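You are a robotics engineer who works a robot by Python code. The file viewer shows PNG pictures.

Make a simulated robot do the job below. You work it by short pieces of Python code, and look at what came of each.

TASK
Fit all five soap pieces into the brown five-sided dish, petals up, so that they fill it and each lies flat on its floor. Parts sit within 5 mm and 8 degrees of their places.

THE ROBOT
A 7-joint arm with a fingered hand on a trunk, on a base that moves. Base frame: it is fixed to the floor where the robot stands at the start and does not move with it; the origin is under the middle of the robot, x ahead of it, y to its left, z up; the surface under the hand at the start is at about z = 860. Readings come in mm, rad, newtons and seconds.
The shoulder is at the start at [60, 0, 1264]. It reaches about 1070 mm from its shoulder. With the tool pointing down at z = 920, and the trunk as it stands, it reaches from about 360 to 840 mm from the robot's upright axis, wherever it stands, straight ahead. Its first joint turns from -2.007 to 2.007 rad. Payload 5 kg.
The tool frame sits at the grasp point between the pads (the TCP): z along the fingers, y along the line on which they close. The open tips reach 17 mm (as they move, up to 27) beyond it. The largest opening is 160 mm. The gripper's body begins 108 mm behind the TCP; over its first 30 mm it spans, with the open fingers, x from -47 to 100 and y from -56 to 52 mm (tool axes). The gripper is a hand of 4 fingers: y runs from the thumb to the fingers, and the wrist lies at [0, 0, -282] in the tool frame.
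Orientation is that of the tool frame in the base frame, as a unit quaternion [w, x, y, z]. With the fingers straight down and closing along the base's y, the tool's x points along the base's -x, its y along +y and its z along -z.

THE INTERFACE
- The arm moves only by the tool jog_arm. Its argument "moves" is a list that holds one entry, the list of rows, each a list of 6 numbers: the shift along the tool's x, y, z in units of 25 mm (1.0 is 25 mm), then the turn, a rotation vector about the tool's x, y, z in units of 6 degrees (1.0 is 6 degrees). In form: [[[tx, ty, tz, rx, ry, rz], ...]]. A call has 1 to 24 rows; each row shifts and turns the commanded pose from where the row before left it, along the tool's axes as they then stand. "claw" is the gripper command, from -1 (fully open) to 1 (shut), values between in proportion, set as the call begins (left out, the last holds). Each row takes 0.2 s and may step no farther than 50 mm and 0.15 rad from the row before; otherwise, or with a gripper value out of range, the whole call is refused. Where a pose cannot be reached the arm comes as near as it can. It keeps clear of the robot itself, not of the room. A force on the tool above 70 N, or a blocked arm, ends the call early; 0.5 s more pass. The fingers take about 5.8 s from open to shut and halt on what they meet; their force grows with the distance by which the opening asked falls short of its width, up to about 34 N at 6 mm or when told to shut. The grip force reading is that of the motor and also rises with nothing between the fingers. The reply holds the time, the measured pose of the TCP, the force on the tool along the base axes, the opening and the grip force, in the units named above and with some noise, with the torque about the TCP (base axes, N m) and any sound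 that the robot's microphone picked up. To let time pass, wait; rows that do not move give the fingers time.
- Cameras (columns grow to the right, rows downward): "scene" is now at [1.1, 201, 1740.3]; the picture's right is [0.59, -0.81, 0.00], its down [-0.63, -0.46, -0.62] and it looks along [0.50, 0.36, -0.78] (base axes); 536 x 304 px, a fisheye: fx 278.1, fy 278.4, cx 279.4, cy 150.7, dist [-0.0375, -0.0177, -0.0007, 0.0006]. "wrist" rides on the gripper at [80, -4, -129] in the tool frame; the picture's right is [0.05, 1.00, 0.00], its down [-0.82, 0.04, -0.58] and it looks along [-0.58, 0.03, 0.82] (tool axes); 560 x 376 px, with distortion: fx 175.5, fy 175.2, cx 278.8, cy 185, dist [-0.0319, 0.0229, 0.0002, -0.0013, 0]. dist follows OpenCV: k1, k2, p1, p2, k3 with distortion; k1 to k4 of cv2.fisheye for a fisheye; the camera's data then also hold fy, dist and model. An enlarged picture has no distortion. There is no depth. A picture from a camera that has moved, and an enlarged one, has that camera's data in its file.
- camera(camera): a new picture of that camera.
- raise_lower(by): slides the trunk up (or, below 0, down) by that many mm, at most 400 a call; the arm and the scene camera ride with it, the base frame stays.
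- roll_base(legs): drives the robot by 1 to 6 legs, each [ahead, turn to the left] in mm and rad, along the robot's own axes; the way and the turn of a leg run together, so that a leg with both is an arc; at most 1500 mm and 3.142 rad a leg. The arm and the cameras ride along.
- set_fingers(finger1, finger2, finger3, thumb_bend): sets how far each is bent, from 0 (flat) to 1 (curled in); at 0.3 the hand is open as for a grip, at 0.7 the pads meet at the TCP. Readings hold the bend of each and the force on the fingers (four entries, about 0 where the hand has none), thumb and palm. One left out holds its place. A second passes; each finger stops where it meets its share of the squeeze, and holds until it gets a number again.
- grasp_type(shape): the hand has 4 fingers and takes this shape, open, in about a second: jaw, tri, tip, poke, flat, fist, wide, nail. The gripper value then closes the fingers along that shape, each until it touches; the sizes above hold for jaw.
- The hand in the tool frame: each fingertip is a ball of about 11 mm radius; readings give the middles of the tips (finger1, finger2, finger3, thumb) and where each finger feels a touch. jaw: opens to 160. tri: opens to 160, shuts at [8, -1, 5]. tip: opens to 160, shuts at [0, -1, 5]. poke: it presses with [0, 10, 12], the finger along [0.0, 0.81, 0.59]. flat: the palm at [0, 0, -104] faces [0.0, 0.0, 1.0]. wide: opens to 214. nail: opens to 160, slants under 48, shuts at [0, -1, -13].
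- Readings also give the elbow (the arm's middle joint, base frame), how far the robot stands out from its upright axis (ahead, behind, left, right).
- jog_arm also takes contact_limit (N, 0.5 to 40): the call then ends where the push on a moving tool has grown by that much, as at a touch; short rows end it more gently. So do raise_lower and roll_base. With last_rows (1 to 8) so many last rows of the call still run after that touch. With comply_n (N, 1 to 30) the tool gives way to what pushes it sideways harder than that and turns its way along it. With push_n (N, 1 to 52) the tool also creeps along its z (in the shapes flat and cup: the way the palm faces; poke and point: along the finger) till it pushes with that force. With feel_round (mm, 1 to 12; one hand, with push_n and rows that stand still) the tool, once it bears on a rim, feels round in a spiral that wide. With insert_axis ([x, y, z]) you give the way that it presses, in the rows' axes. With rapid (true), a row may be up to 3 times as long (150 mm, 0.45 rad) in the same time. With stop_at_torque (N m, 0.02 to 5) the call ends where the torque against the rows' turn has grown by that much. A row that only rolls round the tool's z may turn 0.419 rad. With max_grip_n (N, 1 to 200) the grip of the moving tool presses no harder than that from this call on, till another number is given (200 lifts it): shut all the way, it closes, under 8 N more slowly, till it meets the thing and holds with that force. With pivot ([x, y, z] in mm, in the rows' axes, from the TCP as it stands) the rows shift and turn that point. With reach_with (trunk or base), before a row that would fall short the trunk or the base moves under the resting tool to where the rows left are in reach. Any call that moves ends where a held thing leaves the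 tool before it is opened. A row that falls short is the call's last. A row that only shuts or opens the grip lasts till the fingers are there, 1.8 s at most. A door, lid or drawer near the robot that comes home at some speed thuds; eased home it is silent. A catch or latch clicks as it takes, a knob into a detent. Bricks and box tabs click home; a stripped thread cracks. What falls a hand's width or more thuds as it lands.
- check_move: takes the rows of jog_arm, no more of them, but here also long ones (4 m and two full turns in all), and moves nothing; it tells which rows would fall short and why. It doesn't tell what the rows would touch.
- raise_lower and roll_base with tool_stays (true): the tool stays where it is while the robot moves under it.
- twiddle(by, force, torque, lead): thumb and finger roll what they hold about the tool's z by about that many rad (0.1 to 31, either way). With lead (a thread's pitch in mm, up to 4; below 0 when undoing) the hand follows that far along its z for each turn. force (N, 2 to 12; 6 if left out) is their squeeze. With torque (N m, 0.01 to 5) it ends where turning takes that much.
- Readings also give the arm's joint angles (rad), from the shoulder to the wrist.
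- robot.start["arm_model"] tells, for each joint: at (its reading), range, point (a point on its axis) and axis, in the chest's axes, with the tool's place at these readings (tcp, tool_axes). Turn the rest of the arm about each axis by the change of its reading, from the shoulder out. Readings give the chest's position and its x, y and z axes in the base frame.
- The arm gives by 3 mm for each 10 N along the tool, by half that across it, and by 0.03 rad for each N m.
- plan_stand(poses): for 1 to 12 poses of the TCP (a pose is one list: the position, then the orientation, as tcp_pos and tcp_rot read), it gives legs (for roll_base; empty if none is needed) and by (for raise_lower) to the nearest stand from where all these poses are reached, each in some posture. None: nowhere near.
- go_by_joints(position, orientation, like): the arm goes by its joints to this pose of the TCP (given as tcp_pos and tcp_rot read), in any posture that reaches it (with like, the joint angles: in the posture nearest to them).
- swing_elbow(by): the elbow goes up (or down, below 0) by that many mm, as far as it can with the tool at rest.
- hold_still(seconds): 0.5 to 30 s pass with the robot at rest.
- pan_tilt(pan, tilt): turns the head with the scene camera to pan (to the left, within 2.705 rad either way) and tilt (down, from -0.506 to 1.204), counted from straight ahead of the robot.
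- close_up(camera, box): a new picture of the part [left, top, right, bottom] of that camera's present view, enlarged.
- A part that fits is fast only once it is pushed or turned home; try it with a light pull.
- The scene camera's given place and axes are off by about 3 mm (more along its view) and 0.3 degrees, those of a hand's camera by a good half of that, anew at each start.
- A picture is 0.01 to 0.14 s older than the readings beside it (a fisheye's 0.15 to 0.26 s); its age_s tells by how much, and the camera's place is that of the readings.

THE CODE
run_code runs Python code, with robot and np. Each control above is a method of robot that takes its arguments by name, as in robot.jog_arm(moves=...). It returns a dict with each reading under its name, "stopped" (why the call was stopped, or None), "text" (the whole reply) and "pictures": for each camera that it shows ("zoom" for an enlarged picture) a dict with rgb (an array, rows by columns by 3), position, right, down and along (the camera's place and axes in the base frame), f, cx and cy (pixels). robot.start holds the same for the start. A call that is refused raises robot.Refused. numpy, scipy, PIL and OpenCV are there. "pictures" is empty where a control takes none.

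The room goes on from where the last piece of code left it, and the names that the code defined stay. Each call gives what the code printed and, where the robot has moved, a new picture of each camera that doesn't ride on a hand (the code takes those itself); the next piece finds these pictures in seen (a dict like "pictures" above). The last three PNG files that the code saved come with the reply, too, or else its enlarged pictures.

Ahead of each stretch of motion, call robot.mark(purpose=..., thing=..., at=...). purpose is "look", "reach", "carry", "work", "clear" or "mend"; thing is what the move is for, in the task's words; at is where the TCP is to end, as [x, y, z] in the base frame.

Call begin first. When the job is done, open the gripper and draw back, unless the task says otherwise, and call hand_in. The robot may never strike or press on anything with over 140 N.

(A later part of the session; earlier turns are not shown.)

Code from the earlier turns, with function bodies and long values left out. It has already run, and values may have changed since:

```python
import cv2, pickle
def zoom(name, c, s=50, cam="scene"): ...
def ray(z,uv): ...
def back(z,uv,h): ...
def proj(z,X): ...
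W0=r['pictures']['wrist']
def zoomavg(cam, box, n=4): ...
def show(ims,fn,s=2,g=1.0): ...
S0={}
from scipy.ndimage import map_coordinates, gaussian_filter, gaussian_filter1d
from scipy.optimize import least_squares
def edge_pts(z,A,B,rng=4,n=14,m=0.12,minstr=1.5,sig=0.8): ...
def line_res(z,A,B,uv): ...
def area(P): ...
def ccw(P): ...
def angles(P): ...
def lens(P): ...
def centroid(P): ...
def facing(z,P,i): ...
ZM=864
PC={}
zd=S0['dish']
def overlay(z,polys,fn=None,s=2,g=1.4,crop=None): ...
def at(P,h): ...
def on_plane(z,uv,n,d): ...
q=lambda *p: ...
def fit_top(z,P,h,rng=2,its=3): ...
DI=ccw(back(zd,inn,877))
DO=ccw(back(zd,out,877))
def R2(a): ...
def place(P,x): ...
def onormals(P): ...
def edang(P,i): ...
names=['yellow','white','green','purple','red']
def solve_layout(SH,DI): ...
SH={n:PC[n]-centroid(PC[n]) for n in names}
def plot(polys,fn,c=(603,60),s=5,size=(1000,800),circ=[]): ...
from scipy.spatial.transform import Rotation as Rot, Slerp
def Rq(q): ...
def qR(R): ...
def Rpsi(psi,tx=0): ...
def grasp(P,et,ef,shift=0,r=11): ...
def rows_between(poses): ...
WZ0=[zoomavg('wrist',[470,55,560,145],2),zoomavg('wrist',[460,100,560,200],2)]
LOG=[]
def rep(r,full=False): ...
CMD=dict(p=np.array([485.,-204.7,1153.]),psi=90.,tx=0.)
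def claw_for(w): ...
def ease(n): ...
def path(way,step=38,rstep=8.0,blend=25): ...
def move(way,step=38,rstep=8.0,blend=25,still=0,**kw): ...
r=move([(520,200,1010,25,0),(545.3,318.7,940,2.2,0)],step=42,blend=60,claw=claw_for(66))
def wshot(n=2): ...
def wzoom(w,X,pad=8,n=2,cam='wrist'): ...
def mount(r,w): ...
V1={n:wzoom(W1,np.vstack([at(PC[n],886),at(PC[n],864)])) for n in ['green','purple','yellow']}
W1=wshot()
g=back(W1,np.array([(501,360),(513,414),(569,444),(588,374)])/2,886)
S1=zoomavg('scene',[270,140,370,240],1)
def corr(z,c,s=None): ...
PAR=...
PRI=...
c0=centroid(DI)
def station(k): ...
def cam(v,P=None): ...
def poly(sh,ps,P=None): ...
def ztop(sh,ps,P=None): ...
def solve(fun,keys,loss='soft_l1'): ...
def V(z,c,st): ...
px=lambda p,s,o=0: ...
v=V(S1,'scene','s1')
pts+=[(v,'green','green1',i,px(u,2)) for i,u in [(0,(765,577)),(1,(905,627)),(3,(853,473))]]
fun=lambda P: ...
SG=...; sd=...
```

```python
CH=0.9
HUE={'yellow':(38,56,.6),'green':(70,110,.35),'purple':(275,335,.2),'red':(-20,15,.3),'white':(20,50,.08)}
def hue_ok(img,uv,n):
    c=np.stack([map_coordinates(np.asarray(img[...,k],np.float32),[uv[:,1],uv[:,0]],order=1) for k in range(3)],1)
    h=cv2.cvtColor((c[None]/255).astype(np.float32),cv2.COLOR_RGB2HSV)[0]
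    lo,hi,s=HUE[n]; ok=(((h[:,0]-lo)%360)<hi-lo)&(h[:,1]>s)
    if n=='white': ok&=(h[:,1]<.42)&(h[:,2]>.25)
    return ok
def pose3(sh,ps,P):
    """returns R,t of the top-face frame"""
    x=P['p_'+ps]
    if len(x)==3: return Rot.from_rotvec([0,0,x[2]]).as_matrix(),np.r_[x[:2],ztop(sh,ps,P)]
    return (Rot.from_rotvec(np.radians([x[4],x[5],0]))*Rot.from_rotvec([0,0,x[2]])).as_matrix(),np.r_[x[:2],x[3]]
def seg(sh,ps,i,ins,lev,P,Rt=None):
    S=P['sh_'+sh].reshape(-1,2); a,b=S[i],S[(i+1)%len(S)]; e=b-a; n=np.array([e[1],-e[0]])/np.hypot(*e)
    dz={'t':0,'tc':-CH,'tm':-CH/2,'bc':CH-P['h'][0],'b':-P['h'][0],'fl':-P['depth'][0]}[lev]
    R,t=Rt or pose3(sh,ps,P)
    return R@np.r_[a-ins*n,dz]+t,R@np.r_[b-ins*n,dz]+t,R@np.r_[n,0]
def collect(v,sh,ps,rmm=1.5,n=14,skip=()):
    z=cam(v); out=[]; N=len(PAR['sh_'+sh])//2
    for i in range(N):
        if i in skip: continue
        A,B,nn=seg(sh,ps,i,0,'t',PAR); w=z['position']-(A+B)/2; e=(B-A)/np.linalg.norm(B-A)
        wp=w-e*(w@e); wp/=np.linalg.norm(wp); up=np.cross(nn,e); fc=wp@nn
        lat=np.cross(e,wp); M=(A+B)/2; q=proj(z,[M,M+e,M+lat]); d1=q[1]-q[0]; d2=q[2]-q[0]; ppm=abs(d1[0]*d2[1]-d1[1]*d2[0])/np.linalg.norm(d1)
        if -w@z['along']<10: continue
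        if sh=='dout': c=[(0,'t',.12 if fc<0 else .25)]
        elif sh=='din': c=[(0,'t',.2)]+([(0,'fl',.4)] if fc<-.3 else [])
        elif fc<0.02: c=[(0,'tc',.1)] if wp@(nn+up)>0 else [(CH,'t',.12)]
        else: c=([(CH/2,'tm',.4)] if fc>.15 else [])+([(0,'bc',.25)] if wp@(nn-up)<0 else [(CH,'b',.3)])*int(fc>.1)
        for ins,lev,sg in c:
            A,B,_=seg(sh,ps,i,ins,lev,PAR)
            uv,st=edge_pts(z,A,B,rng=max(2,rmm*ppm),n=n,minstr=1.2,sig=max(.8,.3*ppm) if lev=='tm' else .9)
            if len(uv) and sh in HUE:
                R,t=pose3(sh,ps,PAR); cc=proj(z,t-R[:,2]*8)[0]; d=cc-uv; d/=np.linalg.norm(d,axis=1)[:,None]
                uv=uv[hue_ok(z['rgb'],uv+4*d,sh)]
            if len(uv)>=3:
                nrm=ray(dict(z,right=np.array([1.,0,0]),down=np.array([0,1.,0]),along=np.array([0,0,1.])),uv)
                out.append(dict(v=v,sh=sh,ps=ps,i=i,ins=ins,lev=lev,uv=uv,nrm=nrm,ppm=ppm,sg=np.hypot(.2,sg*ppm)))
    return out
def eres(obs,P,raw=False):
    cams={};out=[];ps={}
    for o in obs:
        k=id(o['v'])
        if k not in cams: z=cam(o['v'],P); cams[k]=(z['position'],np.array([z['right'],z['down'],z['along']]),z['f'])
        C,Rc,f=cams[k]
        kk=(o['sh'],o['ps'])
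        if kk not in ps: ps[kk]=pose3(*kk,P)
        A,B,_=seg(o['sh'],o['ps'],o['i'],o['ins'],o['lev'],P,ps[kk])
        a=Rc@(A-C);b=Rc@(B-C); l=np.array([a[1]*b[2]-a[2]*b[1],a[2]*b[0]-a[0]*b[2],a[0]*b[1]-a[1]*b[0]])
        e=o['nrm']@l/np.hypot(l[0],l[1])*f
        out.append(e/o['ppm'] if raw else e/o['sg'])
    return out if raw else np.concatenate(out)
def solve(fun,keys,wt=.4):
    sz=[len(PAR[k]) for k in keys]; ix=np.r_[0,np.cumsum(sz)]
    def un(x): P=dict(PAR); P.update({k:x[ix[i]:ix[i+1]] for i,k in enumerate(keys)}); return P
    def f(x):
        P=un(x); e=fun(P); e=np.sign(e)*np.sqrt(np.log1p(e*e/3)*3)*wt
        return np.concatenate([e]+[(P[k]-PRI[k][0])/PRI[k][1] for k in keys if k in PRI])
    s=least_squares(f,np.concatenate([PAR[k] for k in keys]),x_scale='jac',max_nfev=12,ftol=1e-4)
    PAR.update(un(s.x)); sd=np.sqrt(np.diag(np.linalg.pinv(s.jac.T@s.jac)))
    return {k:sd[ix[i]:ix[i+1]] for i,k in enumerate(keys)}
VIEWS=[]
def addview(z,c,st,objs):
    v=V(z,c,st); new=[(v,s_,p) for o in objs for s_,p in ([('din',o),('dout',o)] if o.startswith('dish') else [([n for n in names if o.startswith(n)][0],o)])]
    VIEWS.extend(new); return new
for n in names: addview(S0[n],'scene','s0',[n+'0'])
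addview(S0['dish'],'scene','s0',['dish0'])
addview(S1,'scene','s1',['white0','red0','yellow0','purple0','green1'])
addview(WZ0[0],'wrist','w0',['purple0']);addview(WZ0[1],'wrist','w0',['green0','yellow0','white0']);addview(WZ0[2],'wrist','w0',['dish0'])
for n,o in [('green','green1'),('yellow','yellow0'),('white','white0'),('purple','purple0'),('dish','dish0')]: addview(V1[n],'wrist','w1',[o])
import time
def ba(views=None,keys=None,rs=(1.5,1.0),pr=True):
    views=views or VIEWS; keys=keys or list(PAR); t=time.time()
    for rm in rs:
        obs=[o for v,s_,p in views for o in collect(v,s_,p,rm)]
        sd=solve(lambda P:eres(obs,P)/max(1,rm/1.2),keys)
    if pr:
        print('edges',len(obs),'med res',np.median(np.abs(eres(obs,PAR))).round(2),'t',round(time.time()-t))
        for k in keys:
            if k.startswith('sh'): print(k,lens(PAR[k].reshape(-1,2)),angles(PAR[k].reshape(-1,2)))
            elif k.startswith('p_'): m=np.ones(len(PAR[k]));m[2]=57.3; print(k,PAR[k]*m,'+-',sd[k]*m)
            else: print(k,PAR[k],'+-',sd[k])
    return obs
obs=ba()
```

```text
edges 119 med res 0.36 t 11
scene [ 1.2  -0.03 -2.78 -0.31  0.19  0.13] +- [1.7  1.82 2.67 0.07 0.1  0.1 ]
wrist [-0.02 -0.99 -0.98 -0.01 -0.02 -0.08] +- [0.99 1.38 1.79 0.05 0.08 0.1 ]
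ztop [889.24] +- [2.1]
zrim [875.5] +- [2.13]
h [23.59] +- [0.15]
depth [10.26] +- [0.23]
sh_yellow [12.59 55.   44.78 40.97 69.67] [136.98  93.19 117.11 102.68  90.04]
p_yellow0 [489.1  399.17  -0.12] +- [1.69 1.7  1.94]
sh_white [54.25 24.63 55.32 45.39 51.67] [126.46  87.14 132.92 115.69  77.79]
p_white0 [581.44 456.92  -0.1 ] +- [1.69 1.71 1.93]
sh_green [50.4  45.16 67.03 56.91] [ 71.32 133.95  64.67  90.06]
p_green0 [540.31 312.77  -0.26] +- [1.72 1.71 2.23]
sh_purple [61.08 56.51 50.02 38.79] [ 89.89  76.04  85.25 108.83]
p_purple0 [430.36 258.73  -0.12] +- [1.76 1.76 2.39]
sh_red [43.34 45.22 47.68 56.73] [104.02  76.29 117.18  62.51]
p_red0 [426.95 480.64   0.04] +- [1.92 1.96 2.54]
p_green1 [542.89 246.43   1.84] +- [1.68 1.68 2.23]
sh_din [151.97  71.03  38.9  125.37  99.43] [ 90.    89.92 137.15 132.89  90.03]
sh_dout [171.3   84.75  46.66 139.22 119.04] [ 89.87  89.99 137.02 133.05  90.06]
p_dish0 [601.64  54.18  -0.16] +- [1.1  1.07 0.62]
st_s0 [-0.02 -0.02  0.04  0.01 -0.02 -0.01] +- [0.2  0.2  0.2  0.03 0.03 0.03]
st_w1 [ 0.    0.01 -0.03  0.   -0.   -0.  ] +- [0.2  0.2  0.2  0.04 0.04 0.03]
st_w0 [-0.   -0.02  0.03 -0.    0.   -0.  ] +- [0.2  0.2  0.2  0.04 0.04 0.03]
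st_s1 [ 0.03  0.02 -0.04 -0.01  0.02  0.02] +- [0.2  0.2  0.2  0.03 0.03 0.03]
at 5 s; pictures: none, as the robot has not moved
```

```python
# nominal mount from the readings so far
def mount_of(r,w):
    R=Rq(r['tcp_rot']); return R.T@(w['position']-r['tcp_pos']), R.T@np.c_[w['right'],w['down'],w['along']]
AM=robot.start['arm_model']
def fk(r):
    R=np.eye(3);t=np.zeros(3)
    for q,q0,p,a in zip(r['joint angles'],AM['at'],AM['point'],AM['axis']):
        a=np.array(a)/np.linalg.norm(a); Ri=Rot.from_rotvec(a*(q-q0)).as_matrix(); t=t+R@(np.array(p)-Ri@p); R=R@Ri
    return R@AM['tcp']+t+r['chest position'],R@np.array(AM['tool_axes']).T
for r_,w in [(robot.start,W0),(LOG[-1],W1)]:
    p,R=fk(r_); print(p,R.T@(w['position']-p),np.round(R.T@w['along'],4).tolist(),np.round(R.T@w['right'],4).tolist())
FT=zoomavg('wrist',[195,145,250,195],2);FF=zoomavg('wrist',[305,150,360,200],2)
show([FT['rgb'],FF['rgb']],'a.png',1.6,2.0); print(FT['f'],FF['f'])
```

```text
[ 483.89 -204.13 1152.92] [  80.35   -3.88 -129.08] [-0.5784, 0.0281, 0.8153] [0.0517, 0.9987, 0.0022]
[543.94 318.19 939.78] [  79.32   -3.83 -128.52] [-0.5751, 0.0299, 0.8176] [0.0518, 0.9987, -0.0]
1308.6 1306.1
at 5 s; pictures: a.png
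```

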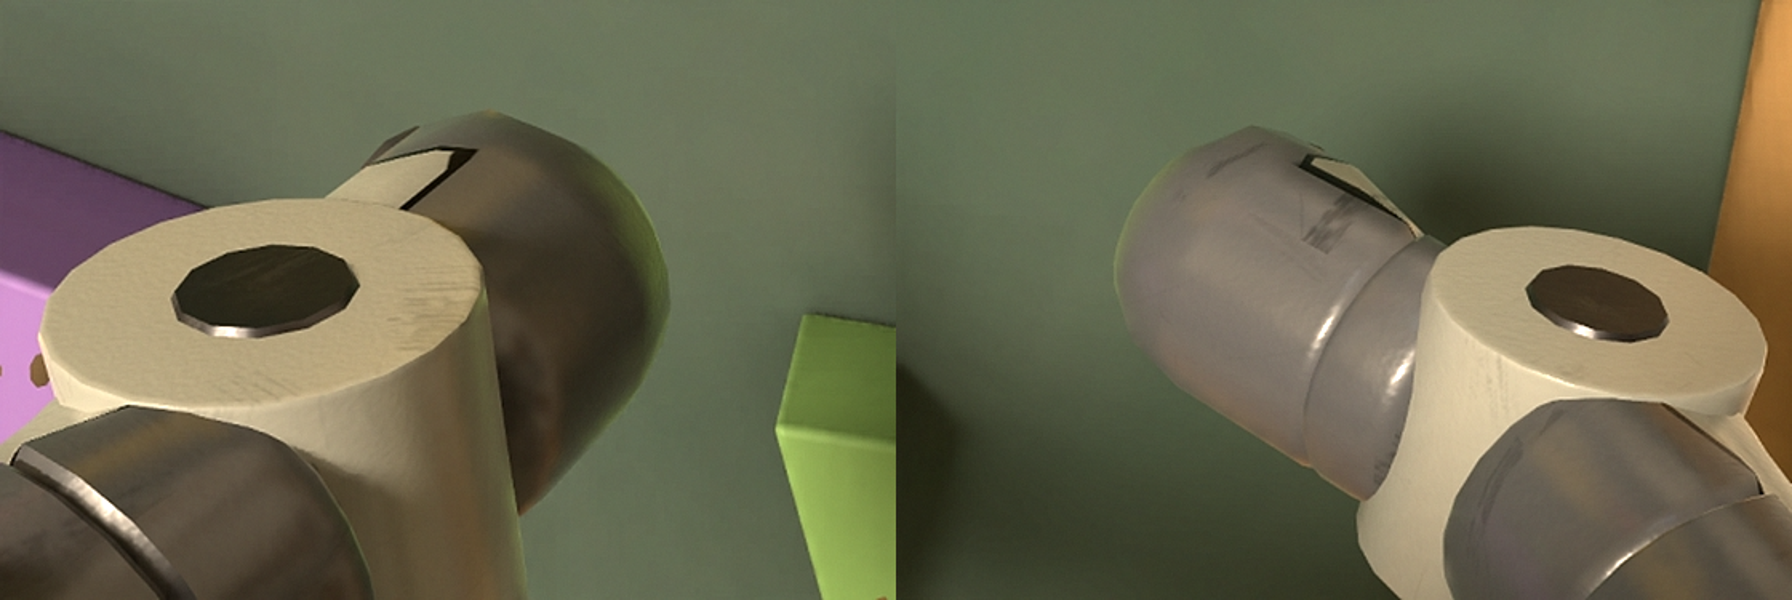

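```python
MS=[(robot.start,W0),(LOG[-1],W1)]
def mount_est():
    ps=[];Rs=[]
    for r_,w in MS:
        Rw=np.c_[w['right'],w['down'],w['along']]
        for p,R in (fk(r_),(np.array(r_['tcp_pos']),Rq(r_['tcp_rot']))):
            ps.append(R.T@(w['position']-p));Rs.append(R.T@Rw)
    return np.clip(np.mean(ps,0),[79.5,-4.5,-129.5],[80.5,-3.5,-128.5]),Rot.from_matrix(np.array(Rs)).mean().as_matrix()
MP,MR=mount_est(); print(MP,MR.round(4).tolist())
def tool_of(w):
    R=Rot.from_matrix(np.c_[w['right'],w['down'],w['along']]@MR.T).as_matrix(); return w['position']-R@MP,R
def ptool(w):
    p,R=tool_of(w); print('tool(cam)',p,'psi %.2f'%np.degrees(np.arctan2(R[1,1],R[0,1])),'zax',np.degrees(R[:2,2]),'err vs cmd',p-CMD['p']); return p,R
p,R=ptool(W1)
def sph(z,C,r):
    d=C-z['position'];D=np.linalg.norm(d);d/=D;a=np.cross(d,[0,0,1.]);a/=np.linalg.norm(a);b=np.cross(d,a)
    t=np.linspace(0,2*np.pi,30,endpoint=False)[:,None]; return C+(a*np.cos(t)+b*np.sin(t))*r/np.sqrt(1-(r/D)**2)
ims=[]
for z,c,r_ in [(FT,[0,-45.4,4],12.3),(FF,[0,42.8,6],10.3)]:
    zc=corr(z,PAR['wrist']); ims.append(overlay(zc,[(sph(zc,p+R@c,r_),(255,0,0))],None,1.6,2.))
show(ims,'a.png',1)
for z,P_,c in [(FT,[(500,112),(560,140),(610,177),(645,222),(668,290),(655,360),(625,410)],[0,-45.4,4]),(FF,np.array([(1250,126),(1190,150),(1140,195),(1115,270),(1130,330),(1170,378)])-[896,0],[0,42.8,6])]:
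    zc=corr(z,PAR['wrist']); d=ray(zc,px(P_,1.6)); d/=np.linalg.norm(d,axis=1)[:,None]
    s=least_squares(lambda x:np.linalg.norm(np.cross(p+R@[0,x[0],x[1]]-zc['position'],d),axis=1)-x[2],[c[1],c[2],11]); print(s.x,s.fun)
```

```text
[  80.3    -3.62 -128.78] [[0.0517, -0.8153, -0.5767], [0.9987, 0.0431, 0.0285], [0.0016, -0.5774, 0.8165]]
tool(cam) [543.97 317.47 939.37] psi 2.43 zax [ 0.16 -0.02] err vs cmd [-1.33 -1.23 -0.63]
[-48.13   6.34  13.74] [ 0.27 -0.26 -0.2   0.01  0.33  0.03 -0.17]
[43.78 10.31 10.92] [ 0.14 -0.19 -0.03  0.14  0.02 -0.07]
at 5 s; pictures: a.png
```

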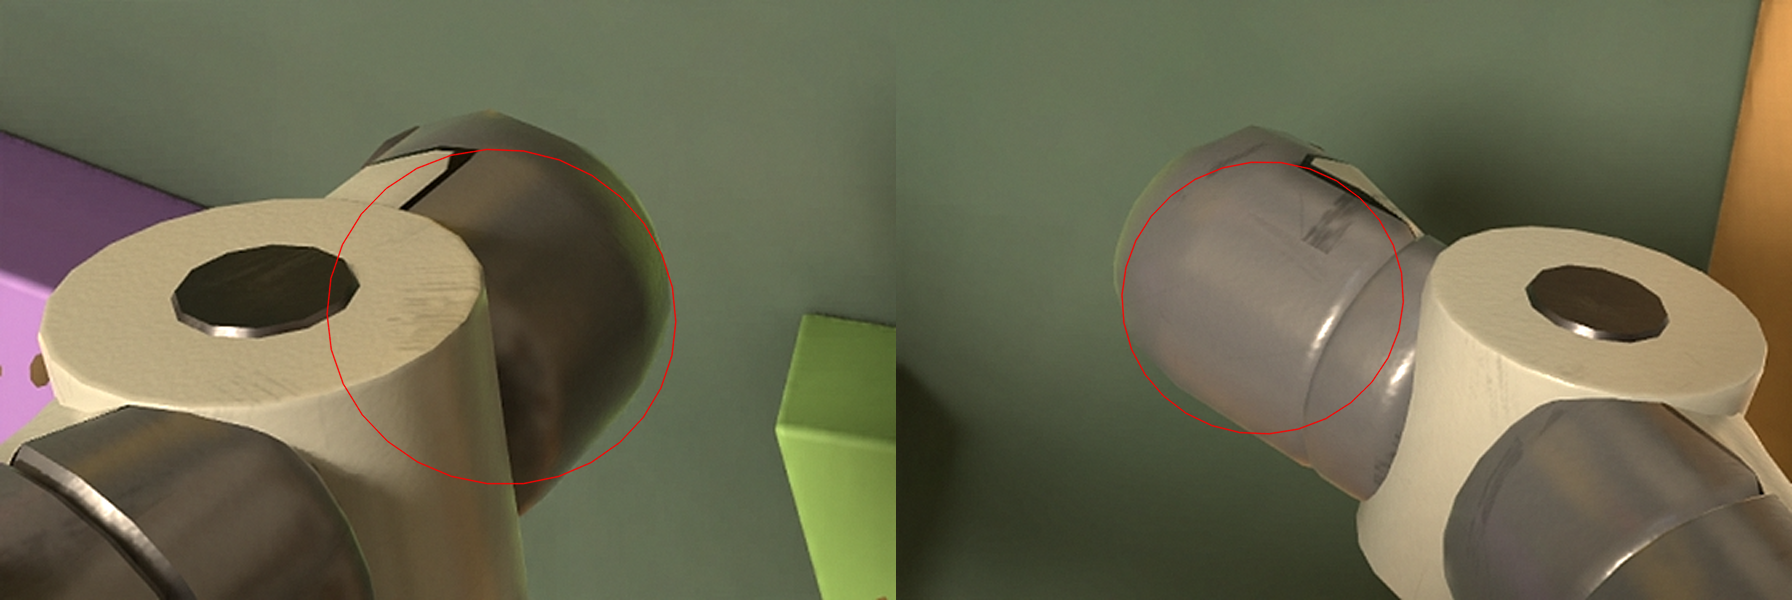

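```python
G=grasp(poly('green','green1'),0,2); print(G)
tgt=np.r_[G['mid'],916]
robot.mark(purpose='reach',thing='green soap piece',at=[float(tgt[0]),float(tgt[1]),890])
r=move([(tgt[0]+.7,tgt[1],916.5,G['psi'],0)],step=25)
W2=wshot(); MS.append((r,W2)); ptool(W2)
def box3(n,ps): P=poly(n,ps); h=ztop(n,ps); return np.vstack([at(P,h),at(P,h-24)])
V2={'green':wzoom(corr(W2,PAR['wrist']),box3('green','green1')),'purple':wzoom(W2,box3('purple','purple0')),'dish':wzoom(W2,box3('dout','dish0'))}
CUR={'green':'green1','yellow':'yellow0','white':'white0','purple':'purple0','red':'red0','din':'dish0','dout':'dish0'}
def allpolys(skip=()):
    o=[]
    for n,ps in CUR.items():
        if n in skip: continue
        R,t=pose3(n,ps,PAR); o.append((at(PAR['sh_'+n].reshape(-1,2),0)@R.T+t,(255,0,0)))
    return o
def ov(z,c='wrist',fn=None,s=2,g=1.3,skip=()):
    zc=corr(z,PAR[c]); return overlay(zc,[(X,col) for X,col in allpolys(skip) if (((X-zc['position'])@zc['along'])/np.linalg.norm(X-zc['position'],axis=1)).min()>.4],fn,s,g)
ov(W2,fn='a.png'); show([ov(V2[n],s=1.5) for n in ['green','dish']],'b.png',1)
```

```text
{'mid': array([542.85, 244.59]), 'psi': np.float64(3.924132454891513), 'w': np.float64(46.79856686940806), 'ends': [(np.float64(32.7), np.float64(17.7)), (np.float64(43.7), np.float64(23.3))], 'half': np.float64(9.311273292928725), 'd': array([1.  , 0.07])}
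6 rows
cmd [543.55 244.59 916.5 ] 3.92
t 6.6 stop None pos [543.8, 244.7, 916.8] psi 3.81 zax [ 0.08 -0.08] F [0.3, -0.6, 0.1] w 65.5 gf 0.1
  tips [[30.1, 125.4, -14.7], [0.8, 42.5, 5.9], [-30.5, 124.1, -15.4], [-0.4, -45.4, 3.8]] ff [0.0, 0.0, 0.0, 0.1, 0.0, 0.0] q [-0.717, 0.805, -0.314, 1.806, 0.23, 0.686, -0.089]
tool(cam) [542.6  243.62 918.39] psi 3.62 zax [ 0.27 -0.16] err vs cmd [-0.95 -0.97  1.89]
at 7 s; pictures: scene, a.png, b.png
```

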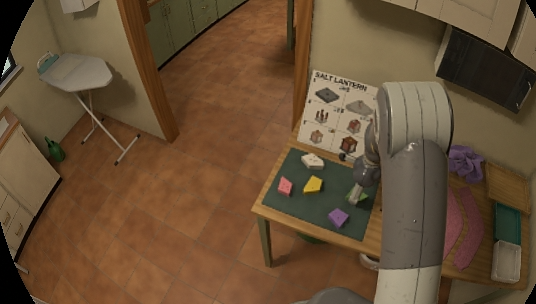

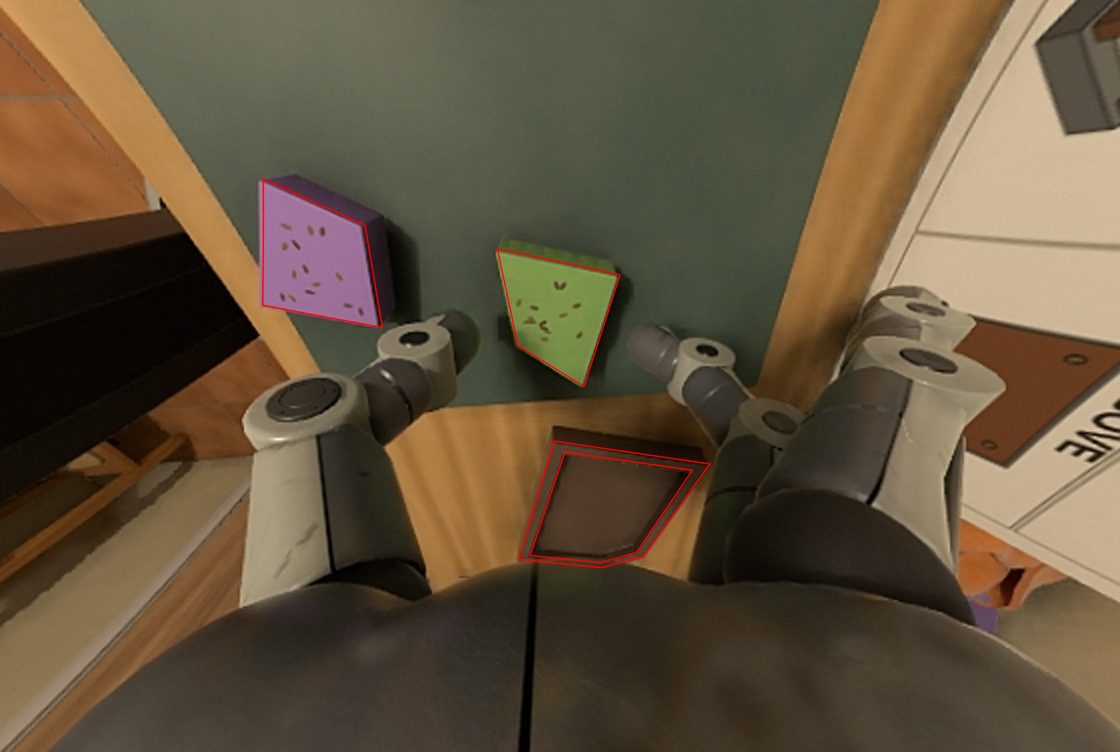

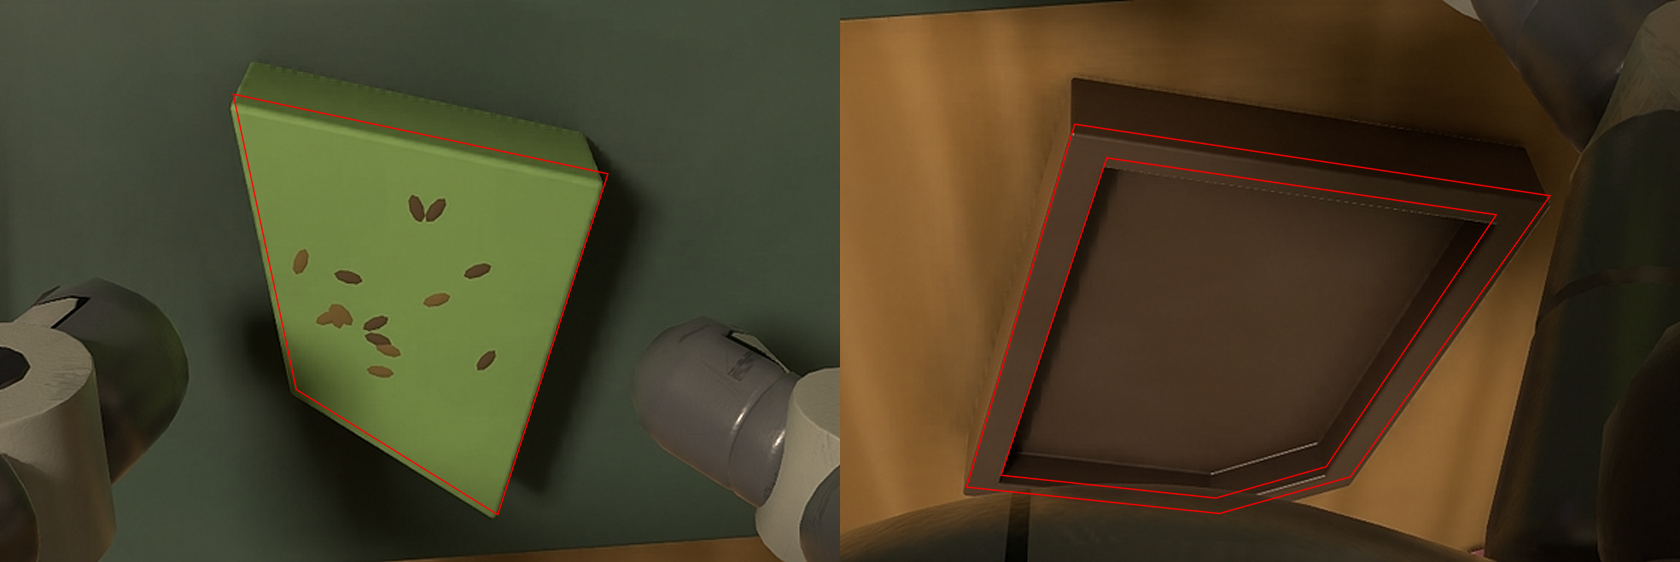

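```python
MP,MR=mount_est(); MP=np.array([80.2,-3.8,-129.]); print(MP)
ST={}
def fuse(r_,w,pr=True):
    c=[(np.array(r_['tcp_pos'],float),Rq(r_['tcp_rot'])),fk(r_),tool_of(w)]
    p=np.average([a for a,_ in c],0,[1,1,.8]);R=Rot.from_matrix(np.array([b for _,b in c])).mean().as_matrix()
    if pr: print('fused',p,'psi %.2f'%np.degrees(np.arctan2(R[1,1],R[0,1])),'zax',np.degrees(R[:2,2]),'dev',[(a-p).round(1).tolist() for a,_ in c])
    return p,R
def setpose(z,pR):
    p,R=pR; z['position']=p+R@MP; z['right'],z['down'],z['along']=(R@MR).T; return z
for k,(r_,w) in zip(['w0','w1','w2'],MS): ST[k]=fuse(r_,w)
def station(k): 
    if 'st_%s'%k not in PAR: PAR['st_%s'%k]=np.zeros(6)
    PRI['st_%s'%k]=(np.zeros(6),np.array([.4,.4,.4,.08,.08,.08]) if k[0]=='w' else np.array([.3,.3,.3,.04,.04,.04]))
for n,o in [('green','green1'),('purple','purple0'),('dish','dish0')]: addview(V2[n],'wrist','w2',[o])
for v,_,_ in VIEWS:
    station(v['st'])
    if v['cam']=='wrist': setpose(v['z'],ST[v['st']])
obs=ba([x for x in VIEWS if x[0]['st']=='w2'],['st_w2'],(2.5,1.2),False)
obs=ba([x for x in VIEWS if x[0]['st']=='w1'],['st_w1'],(1.5,),False)
obs=ba()
```

```text
[  80.2   -3.8 -129. ]
fused [ 484.33 -204.38 1152.75] psi 89.96 zax [-0.02  0.01] dev [[0.8, -0.3, -0.5], [-0.4, 0.2, 0.2], [-0.4, 0.1, 0.4]]
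fused [543.98 317.8  939.84] psi 2.42 zax [ 0.15 -0.07] dev [[-0.1, -0.3, 0.7], [-0.0, 0.4, -0.1], [0.2, -0.1, -0.7]]
fused [543.46 244.5  917.45] psi 3.73 zax [ 0.18 -0.08] dev [[0.3, 0.2, -0.6], [0.2, 0.3, 0.1], [-0.7, -0.7, 0.7]]
edges 152 med res 0.33 t 8
scene [ 2.83 -0.77  0.69 -0.33  0.2   0.1 ] +- [1.74 1.81 2.66 0.07 0.1  0.1 ]
wrist [ 0.87  0.07  0.46  0.01  0.   -0.11] +- [0.96 1.38 1.8  0.06 0.08 0.1 ]
ztop [890.2] +- [2.1]
zrim [876.63] +- [2.13]
h [23.52] +- [0.14]
depth [10.1] +- [0.17]
sh_yellow [12.53 54.82 44.61 40.81 69.4 ] [137.13  93.05 117.09 102.68  90.05]
p_yellow0 [490.33 397.84  -0.13] +- [1.73 1.73 1.95]
sh_white [54.4  24.47 55.12 45.26 51.08] [126.64  86.94 132.83 115.81  77.78]
p_white0 [582.24 455.48  -0.08] +- [1.74 1.75 1.94]
sh_green [50.1  45.02 66.64 56.7 ] [ 71.4  133.79  64.8   90.01]
p_green0 [541.36 311.83  -0.26] +- [1.76 1.75 2.24]
sh_purple [60.91 56.37 49.76 38.79] [ 89.88  75.96  85.41 108.75]
p_purple0 [431.82 257.91  -0.04] +- [1.79 1.77 2.36]
sh_red [42.06 45.11 46.54 56.36] [104.03  76.61 116.8   62.56]
p_red0 [428.37 479.5   -0.03] +- [1.96 1.98 2.57]
p_green1 [543.95 245.5    1.82] +- [1.71 1.7  2.24]
sh_din [151.21  70.66  38.84 124.79  99.12] [ 90.04  90.   137.02 133.    89.94]
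sh_dout [170.57  84.47  46.57 138.66 118.75] [ 89.87  90.11 136.83 133.17  90.03]
p_dish0 [602.5   54.19  -0.1 ] +- [1.14 1.1  0.62]
st_s0 [ 0.01 -0.   -0.06 -0.    0.   -0.01] +- [0.29 0.29 0.27 0.03 0.03 0.03]
st_w1 [ 0.12  0.11 -0.27  0.03  0.   -0.03] +- [0.32 0.31 0.28 0.05 0.06 0.05]
st_w0 [ 0.07  0.07 -0.14 -0.04  0.   -0.01] +- [0.4  0.38 0.37 0.06 0.06 0.05]
st_s1 [ 0.02 -0.01  0.07 -0.    0.    0.01] +- [0.29 0.29 0.27 0.03 0.03 0.03]
st_w2 [-0.14 -0.18  0.41  0.01 -0.    0.02] +- [0.31 0.29 0.3  0.05 0.06 0.06]
at 7 s; pictures: none, as the robot has not moved
```

```python
G=grasp(poly('green','green1'),0,2); print(G)
r=move([(G['mid'][0]+.3,G['mid'][1]+.2,890,G['psi'],0)],step=10)
def shot(r,key):
    w=wshot(); MS.append((r,dict(w))); ST[key]=fuse(r,w); setpose(w,ST[key]); return w
def zshot(w,key,X,pad=8):
    return setpose(wzoom(corr(w,PAR['wrist']),X,pad),ST[key])
W3=shot(r,'w3'); V3=zshot(W3,'w3',box3('green','green1'))
nv=addview(V3,'wrist','w3',['green1']); obs=ba(nv,['st_w3'],(2,1))
ok=len(obs)>=4 and np.median(np.abs(eres(obs,PAR)))<1
print(ok)
if ok:
    r=rep(robot.jog_arm(moves=[[[0.]*6]],claw=1,max_grip_n=10))
    W4=shot(r,'w4'); V4=zshot(W4,'w4',box3('green','green1'))
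    show([ov(V3,s=1.5),ov(V4,s=1.5)],'a.png',1)
else: ov(V3,fn='a.png')
```

```text
{'mid': array([543.89, 243.65]), 'psi': np.float64(3.855703764351483), 'w': np.float64(46.66746650044874), 'ends': [(np.float64(32.5), np.float64(17.6)), (np.float64(43.4), np.float64(23.2))], 'half': np.float64(9.293717487207262), 'd': array([1.  , 0.07])}
3 rows
cmd [544.19 243.85 890.  ] 3.86
t 7.5 stop None pos [545.8, 241.9, 891.2] psi 3.81 zax [ 0.09 -0.24] F [-0.2, 0.9, -0.3] w 65.5 gf 0.1
  tips [[30.1, 125.4, -14.7], [0.8, 42.5, 5.9], [-30.5, 124.1, -15.4], [-0.4, -45.4, 3.8]] ff [0.1, 0.1, 0.0, 0.0, 0.0, 0.1] q [-0.698, 0.859, -0.291, 1.789, 0.255, 0.644, -0.089]
fused [544.25 243.08 890.73] psi 3.77 zax [ 0.07 -0.14] dev [[1.6, -1.2, 0.5], [-0.3, 1.2, 0.2], [-1.5, -0.1, -0.9]]
edges 5 med res 0.13 t 0
st_w3 [ 0.27 -0.32 -0.29  0.04  0.03  0.01] +- [0.19 0.21 0.27 0.07 0.07 0.07]
True
t 9.2 stop None pos [545.5, 242.1, 891.0] psi 3.81 zax [ 0.08 -0.08] F [0.1, 0.4, -0.6] w 42.2 gf 9.5
  tips [[30.0, 111.8, -5.0], [0.1, 30.8, 6.3], [-30.3, 111.7, -4.9], [-0.5, -34.5, 3.8]] ff [0.1, 9.4, 0.0, 0.0, 9.3, 0.0] q [-0.698, 0.859, -0.291, 1.791, 0.255, 0.642, -0.087]
fused [543.83 242.99 890.42] psi 3.74 zax [ 0.08 -0.09] dev [[1.7, -0.9, 0.6], [-0.6, 0.7, -0.0], [-1.3, 0.2, -0.7]]
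at 9 s; pictures: scene, a.png
```

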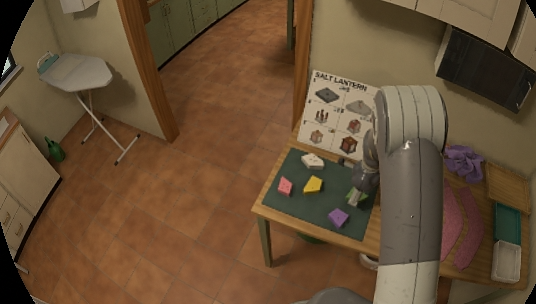

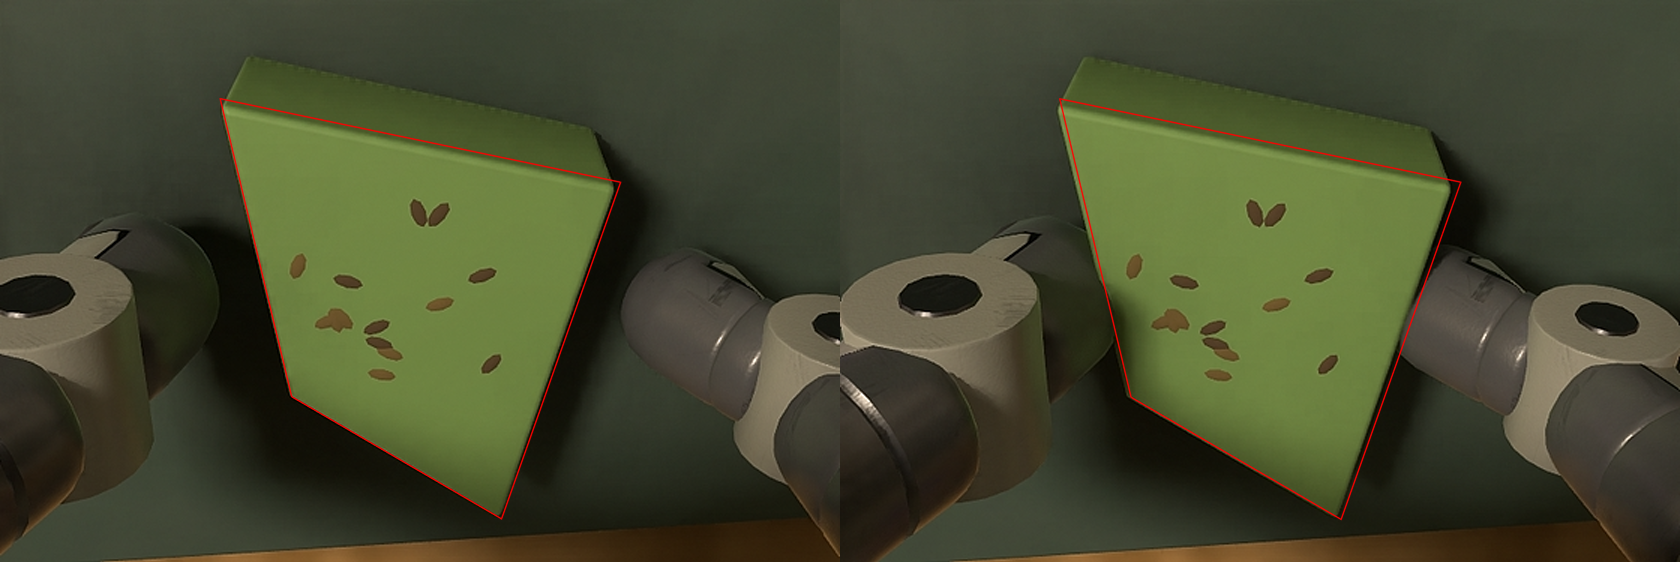

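```python
PAR['sh_red']=(SH['red']*0.997).ravel(); PRI['sh_red']=(PAR['sh_red'].copy(),np.full(8,.4)); PAR['p_red0']=np.array([428.5,478.2,0])
def shapes(): return {n:PAR['sh_'+n].reshape(-1,2) for n in names}
L,g=solve_layout(shapes(),poly('din',CUR['din'])); print(g,{n:(L[n][:2].round(1).tolist(),round(np.degrees(L[n][2]),2)) for n in names})
def tool_goal(cur,goal,p,psi):
    """tool xy/psi that takes a held piece from planar pose cur to goal"""
    d=goal[2]-cur[2]
    return goal[:2]+R2(d)@(p[:2]-cur[:2]),psi+np.degrees(d)
a0=edang(poly('din','dish0'),0); U=R2(a0)
goal=L['green']+np.r_[U@[1.,-1.],0]
xy,psi=tool_goal(PAR['p_green1']+[-.4,0,0],goal,CMD['p'],CMD['psi']); print(xy,psi)
robot.mark(purpose='carry',thing='green soap piece',at=[float(xy[0]),float(xy[1]),894])
c=CMD['p']
r=move([(c[0],c[1],925,CMD['psi'],0),(xy[0],xy[1],925,psi,0),(xy[0],xy[1],907,psi,0)],step=25,blend=20)
W5=shot(r,'w5')
def carry_pose(n,ps_from,k_from,ps_to,k_to):
    R,t=pose3(n,ps_from,PAR); (p0,R0),(p1,R1)=ST[k_from],ST[k_to]
    D=R1@R0.T; t=p1+D@(t-p0); R=D@R
    zz=R[:,2]; ax=np.cross([0,0,1.],zz); Rt=Rot.from_rotvec(ax).as_matrix(); Rz=Rt.T@R
    PAR['p_'+ps_to]=np.r_[t[:2],np.arctan2(Rz[1,0],Rz[0,0]),t[2],np.degrees(ax[:2])]
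    PRI['p_'+ps_to]=(PAR['p_'+ps_to].copy(),np.array([2,2,.05,1,2,2])); CUR[n]=ps_to
carry_pose('green','green1','w4','greenH5','w5')
def box3(n,ps):
    R,t=pose3(n,ps,PAR); S=PAR['sh_'+n].reshape(-1,2); return np.vstack([at(S,0),at(S,-24 if n in names else -10)])@R.T+t
V5=[zshot(W5,'w5',box3('green','greenH5')),zshot(W5,'w5',box3('dout','dish0'),4)]
ov(W5,fn='a.png'); ov(V5[0],fn='b.png',s=2.5,g=1.6); _=ov(V5[1],fn='c.png',s=2.5,g=1.6)
```

```text
0.8765863953896439 {'yellow': ([583.5, 1.0], np.float64(-189.68)), 'white': ([626.4, 32.4], np.float64(1.87)), 'green': ([633.3, 97.6], np.float64(1.79)), 'purple': ([582.4, 100.3], np.float64(14.45)), 'red': ([579.4, 51.5], np.float64(-12.3))}
[632.87  95.  ] 3.8293709772842153
12 rows
cmd [632.87  95.   907.  ] 3.83
t 11.9 stop None pos [633.0, 93.3, 909.3] psi 3.81 zax [ 0.08 -0.08] F [0.1, -0.4, -1.4] w 42.1 gf 10.0
  tips [[30.4, 96.1, 3.5], [0.1, 30.8, 6.3], [-30.7, 96.1, 4.0], [-0.5, -34.5, 3.8]] ff [0.0, 9.3, 0.1, 0.0, 9.1, 0.0] q [-0.393, 0.885, -0.307, 1.658, 0.19, 0.764, -0.382]
fused [632.87  94.58 909.5 ] psi 3.80 zax [ 0.13 -0.11] dev [[0.1, -1.3, -0.2], [0.0, 0.7, 0.1], [-0.2, 0.8, 0.1]]
at 12 s; pictures: scene, a.png, b.png, c.png
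```

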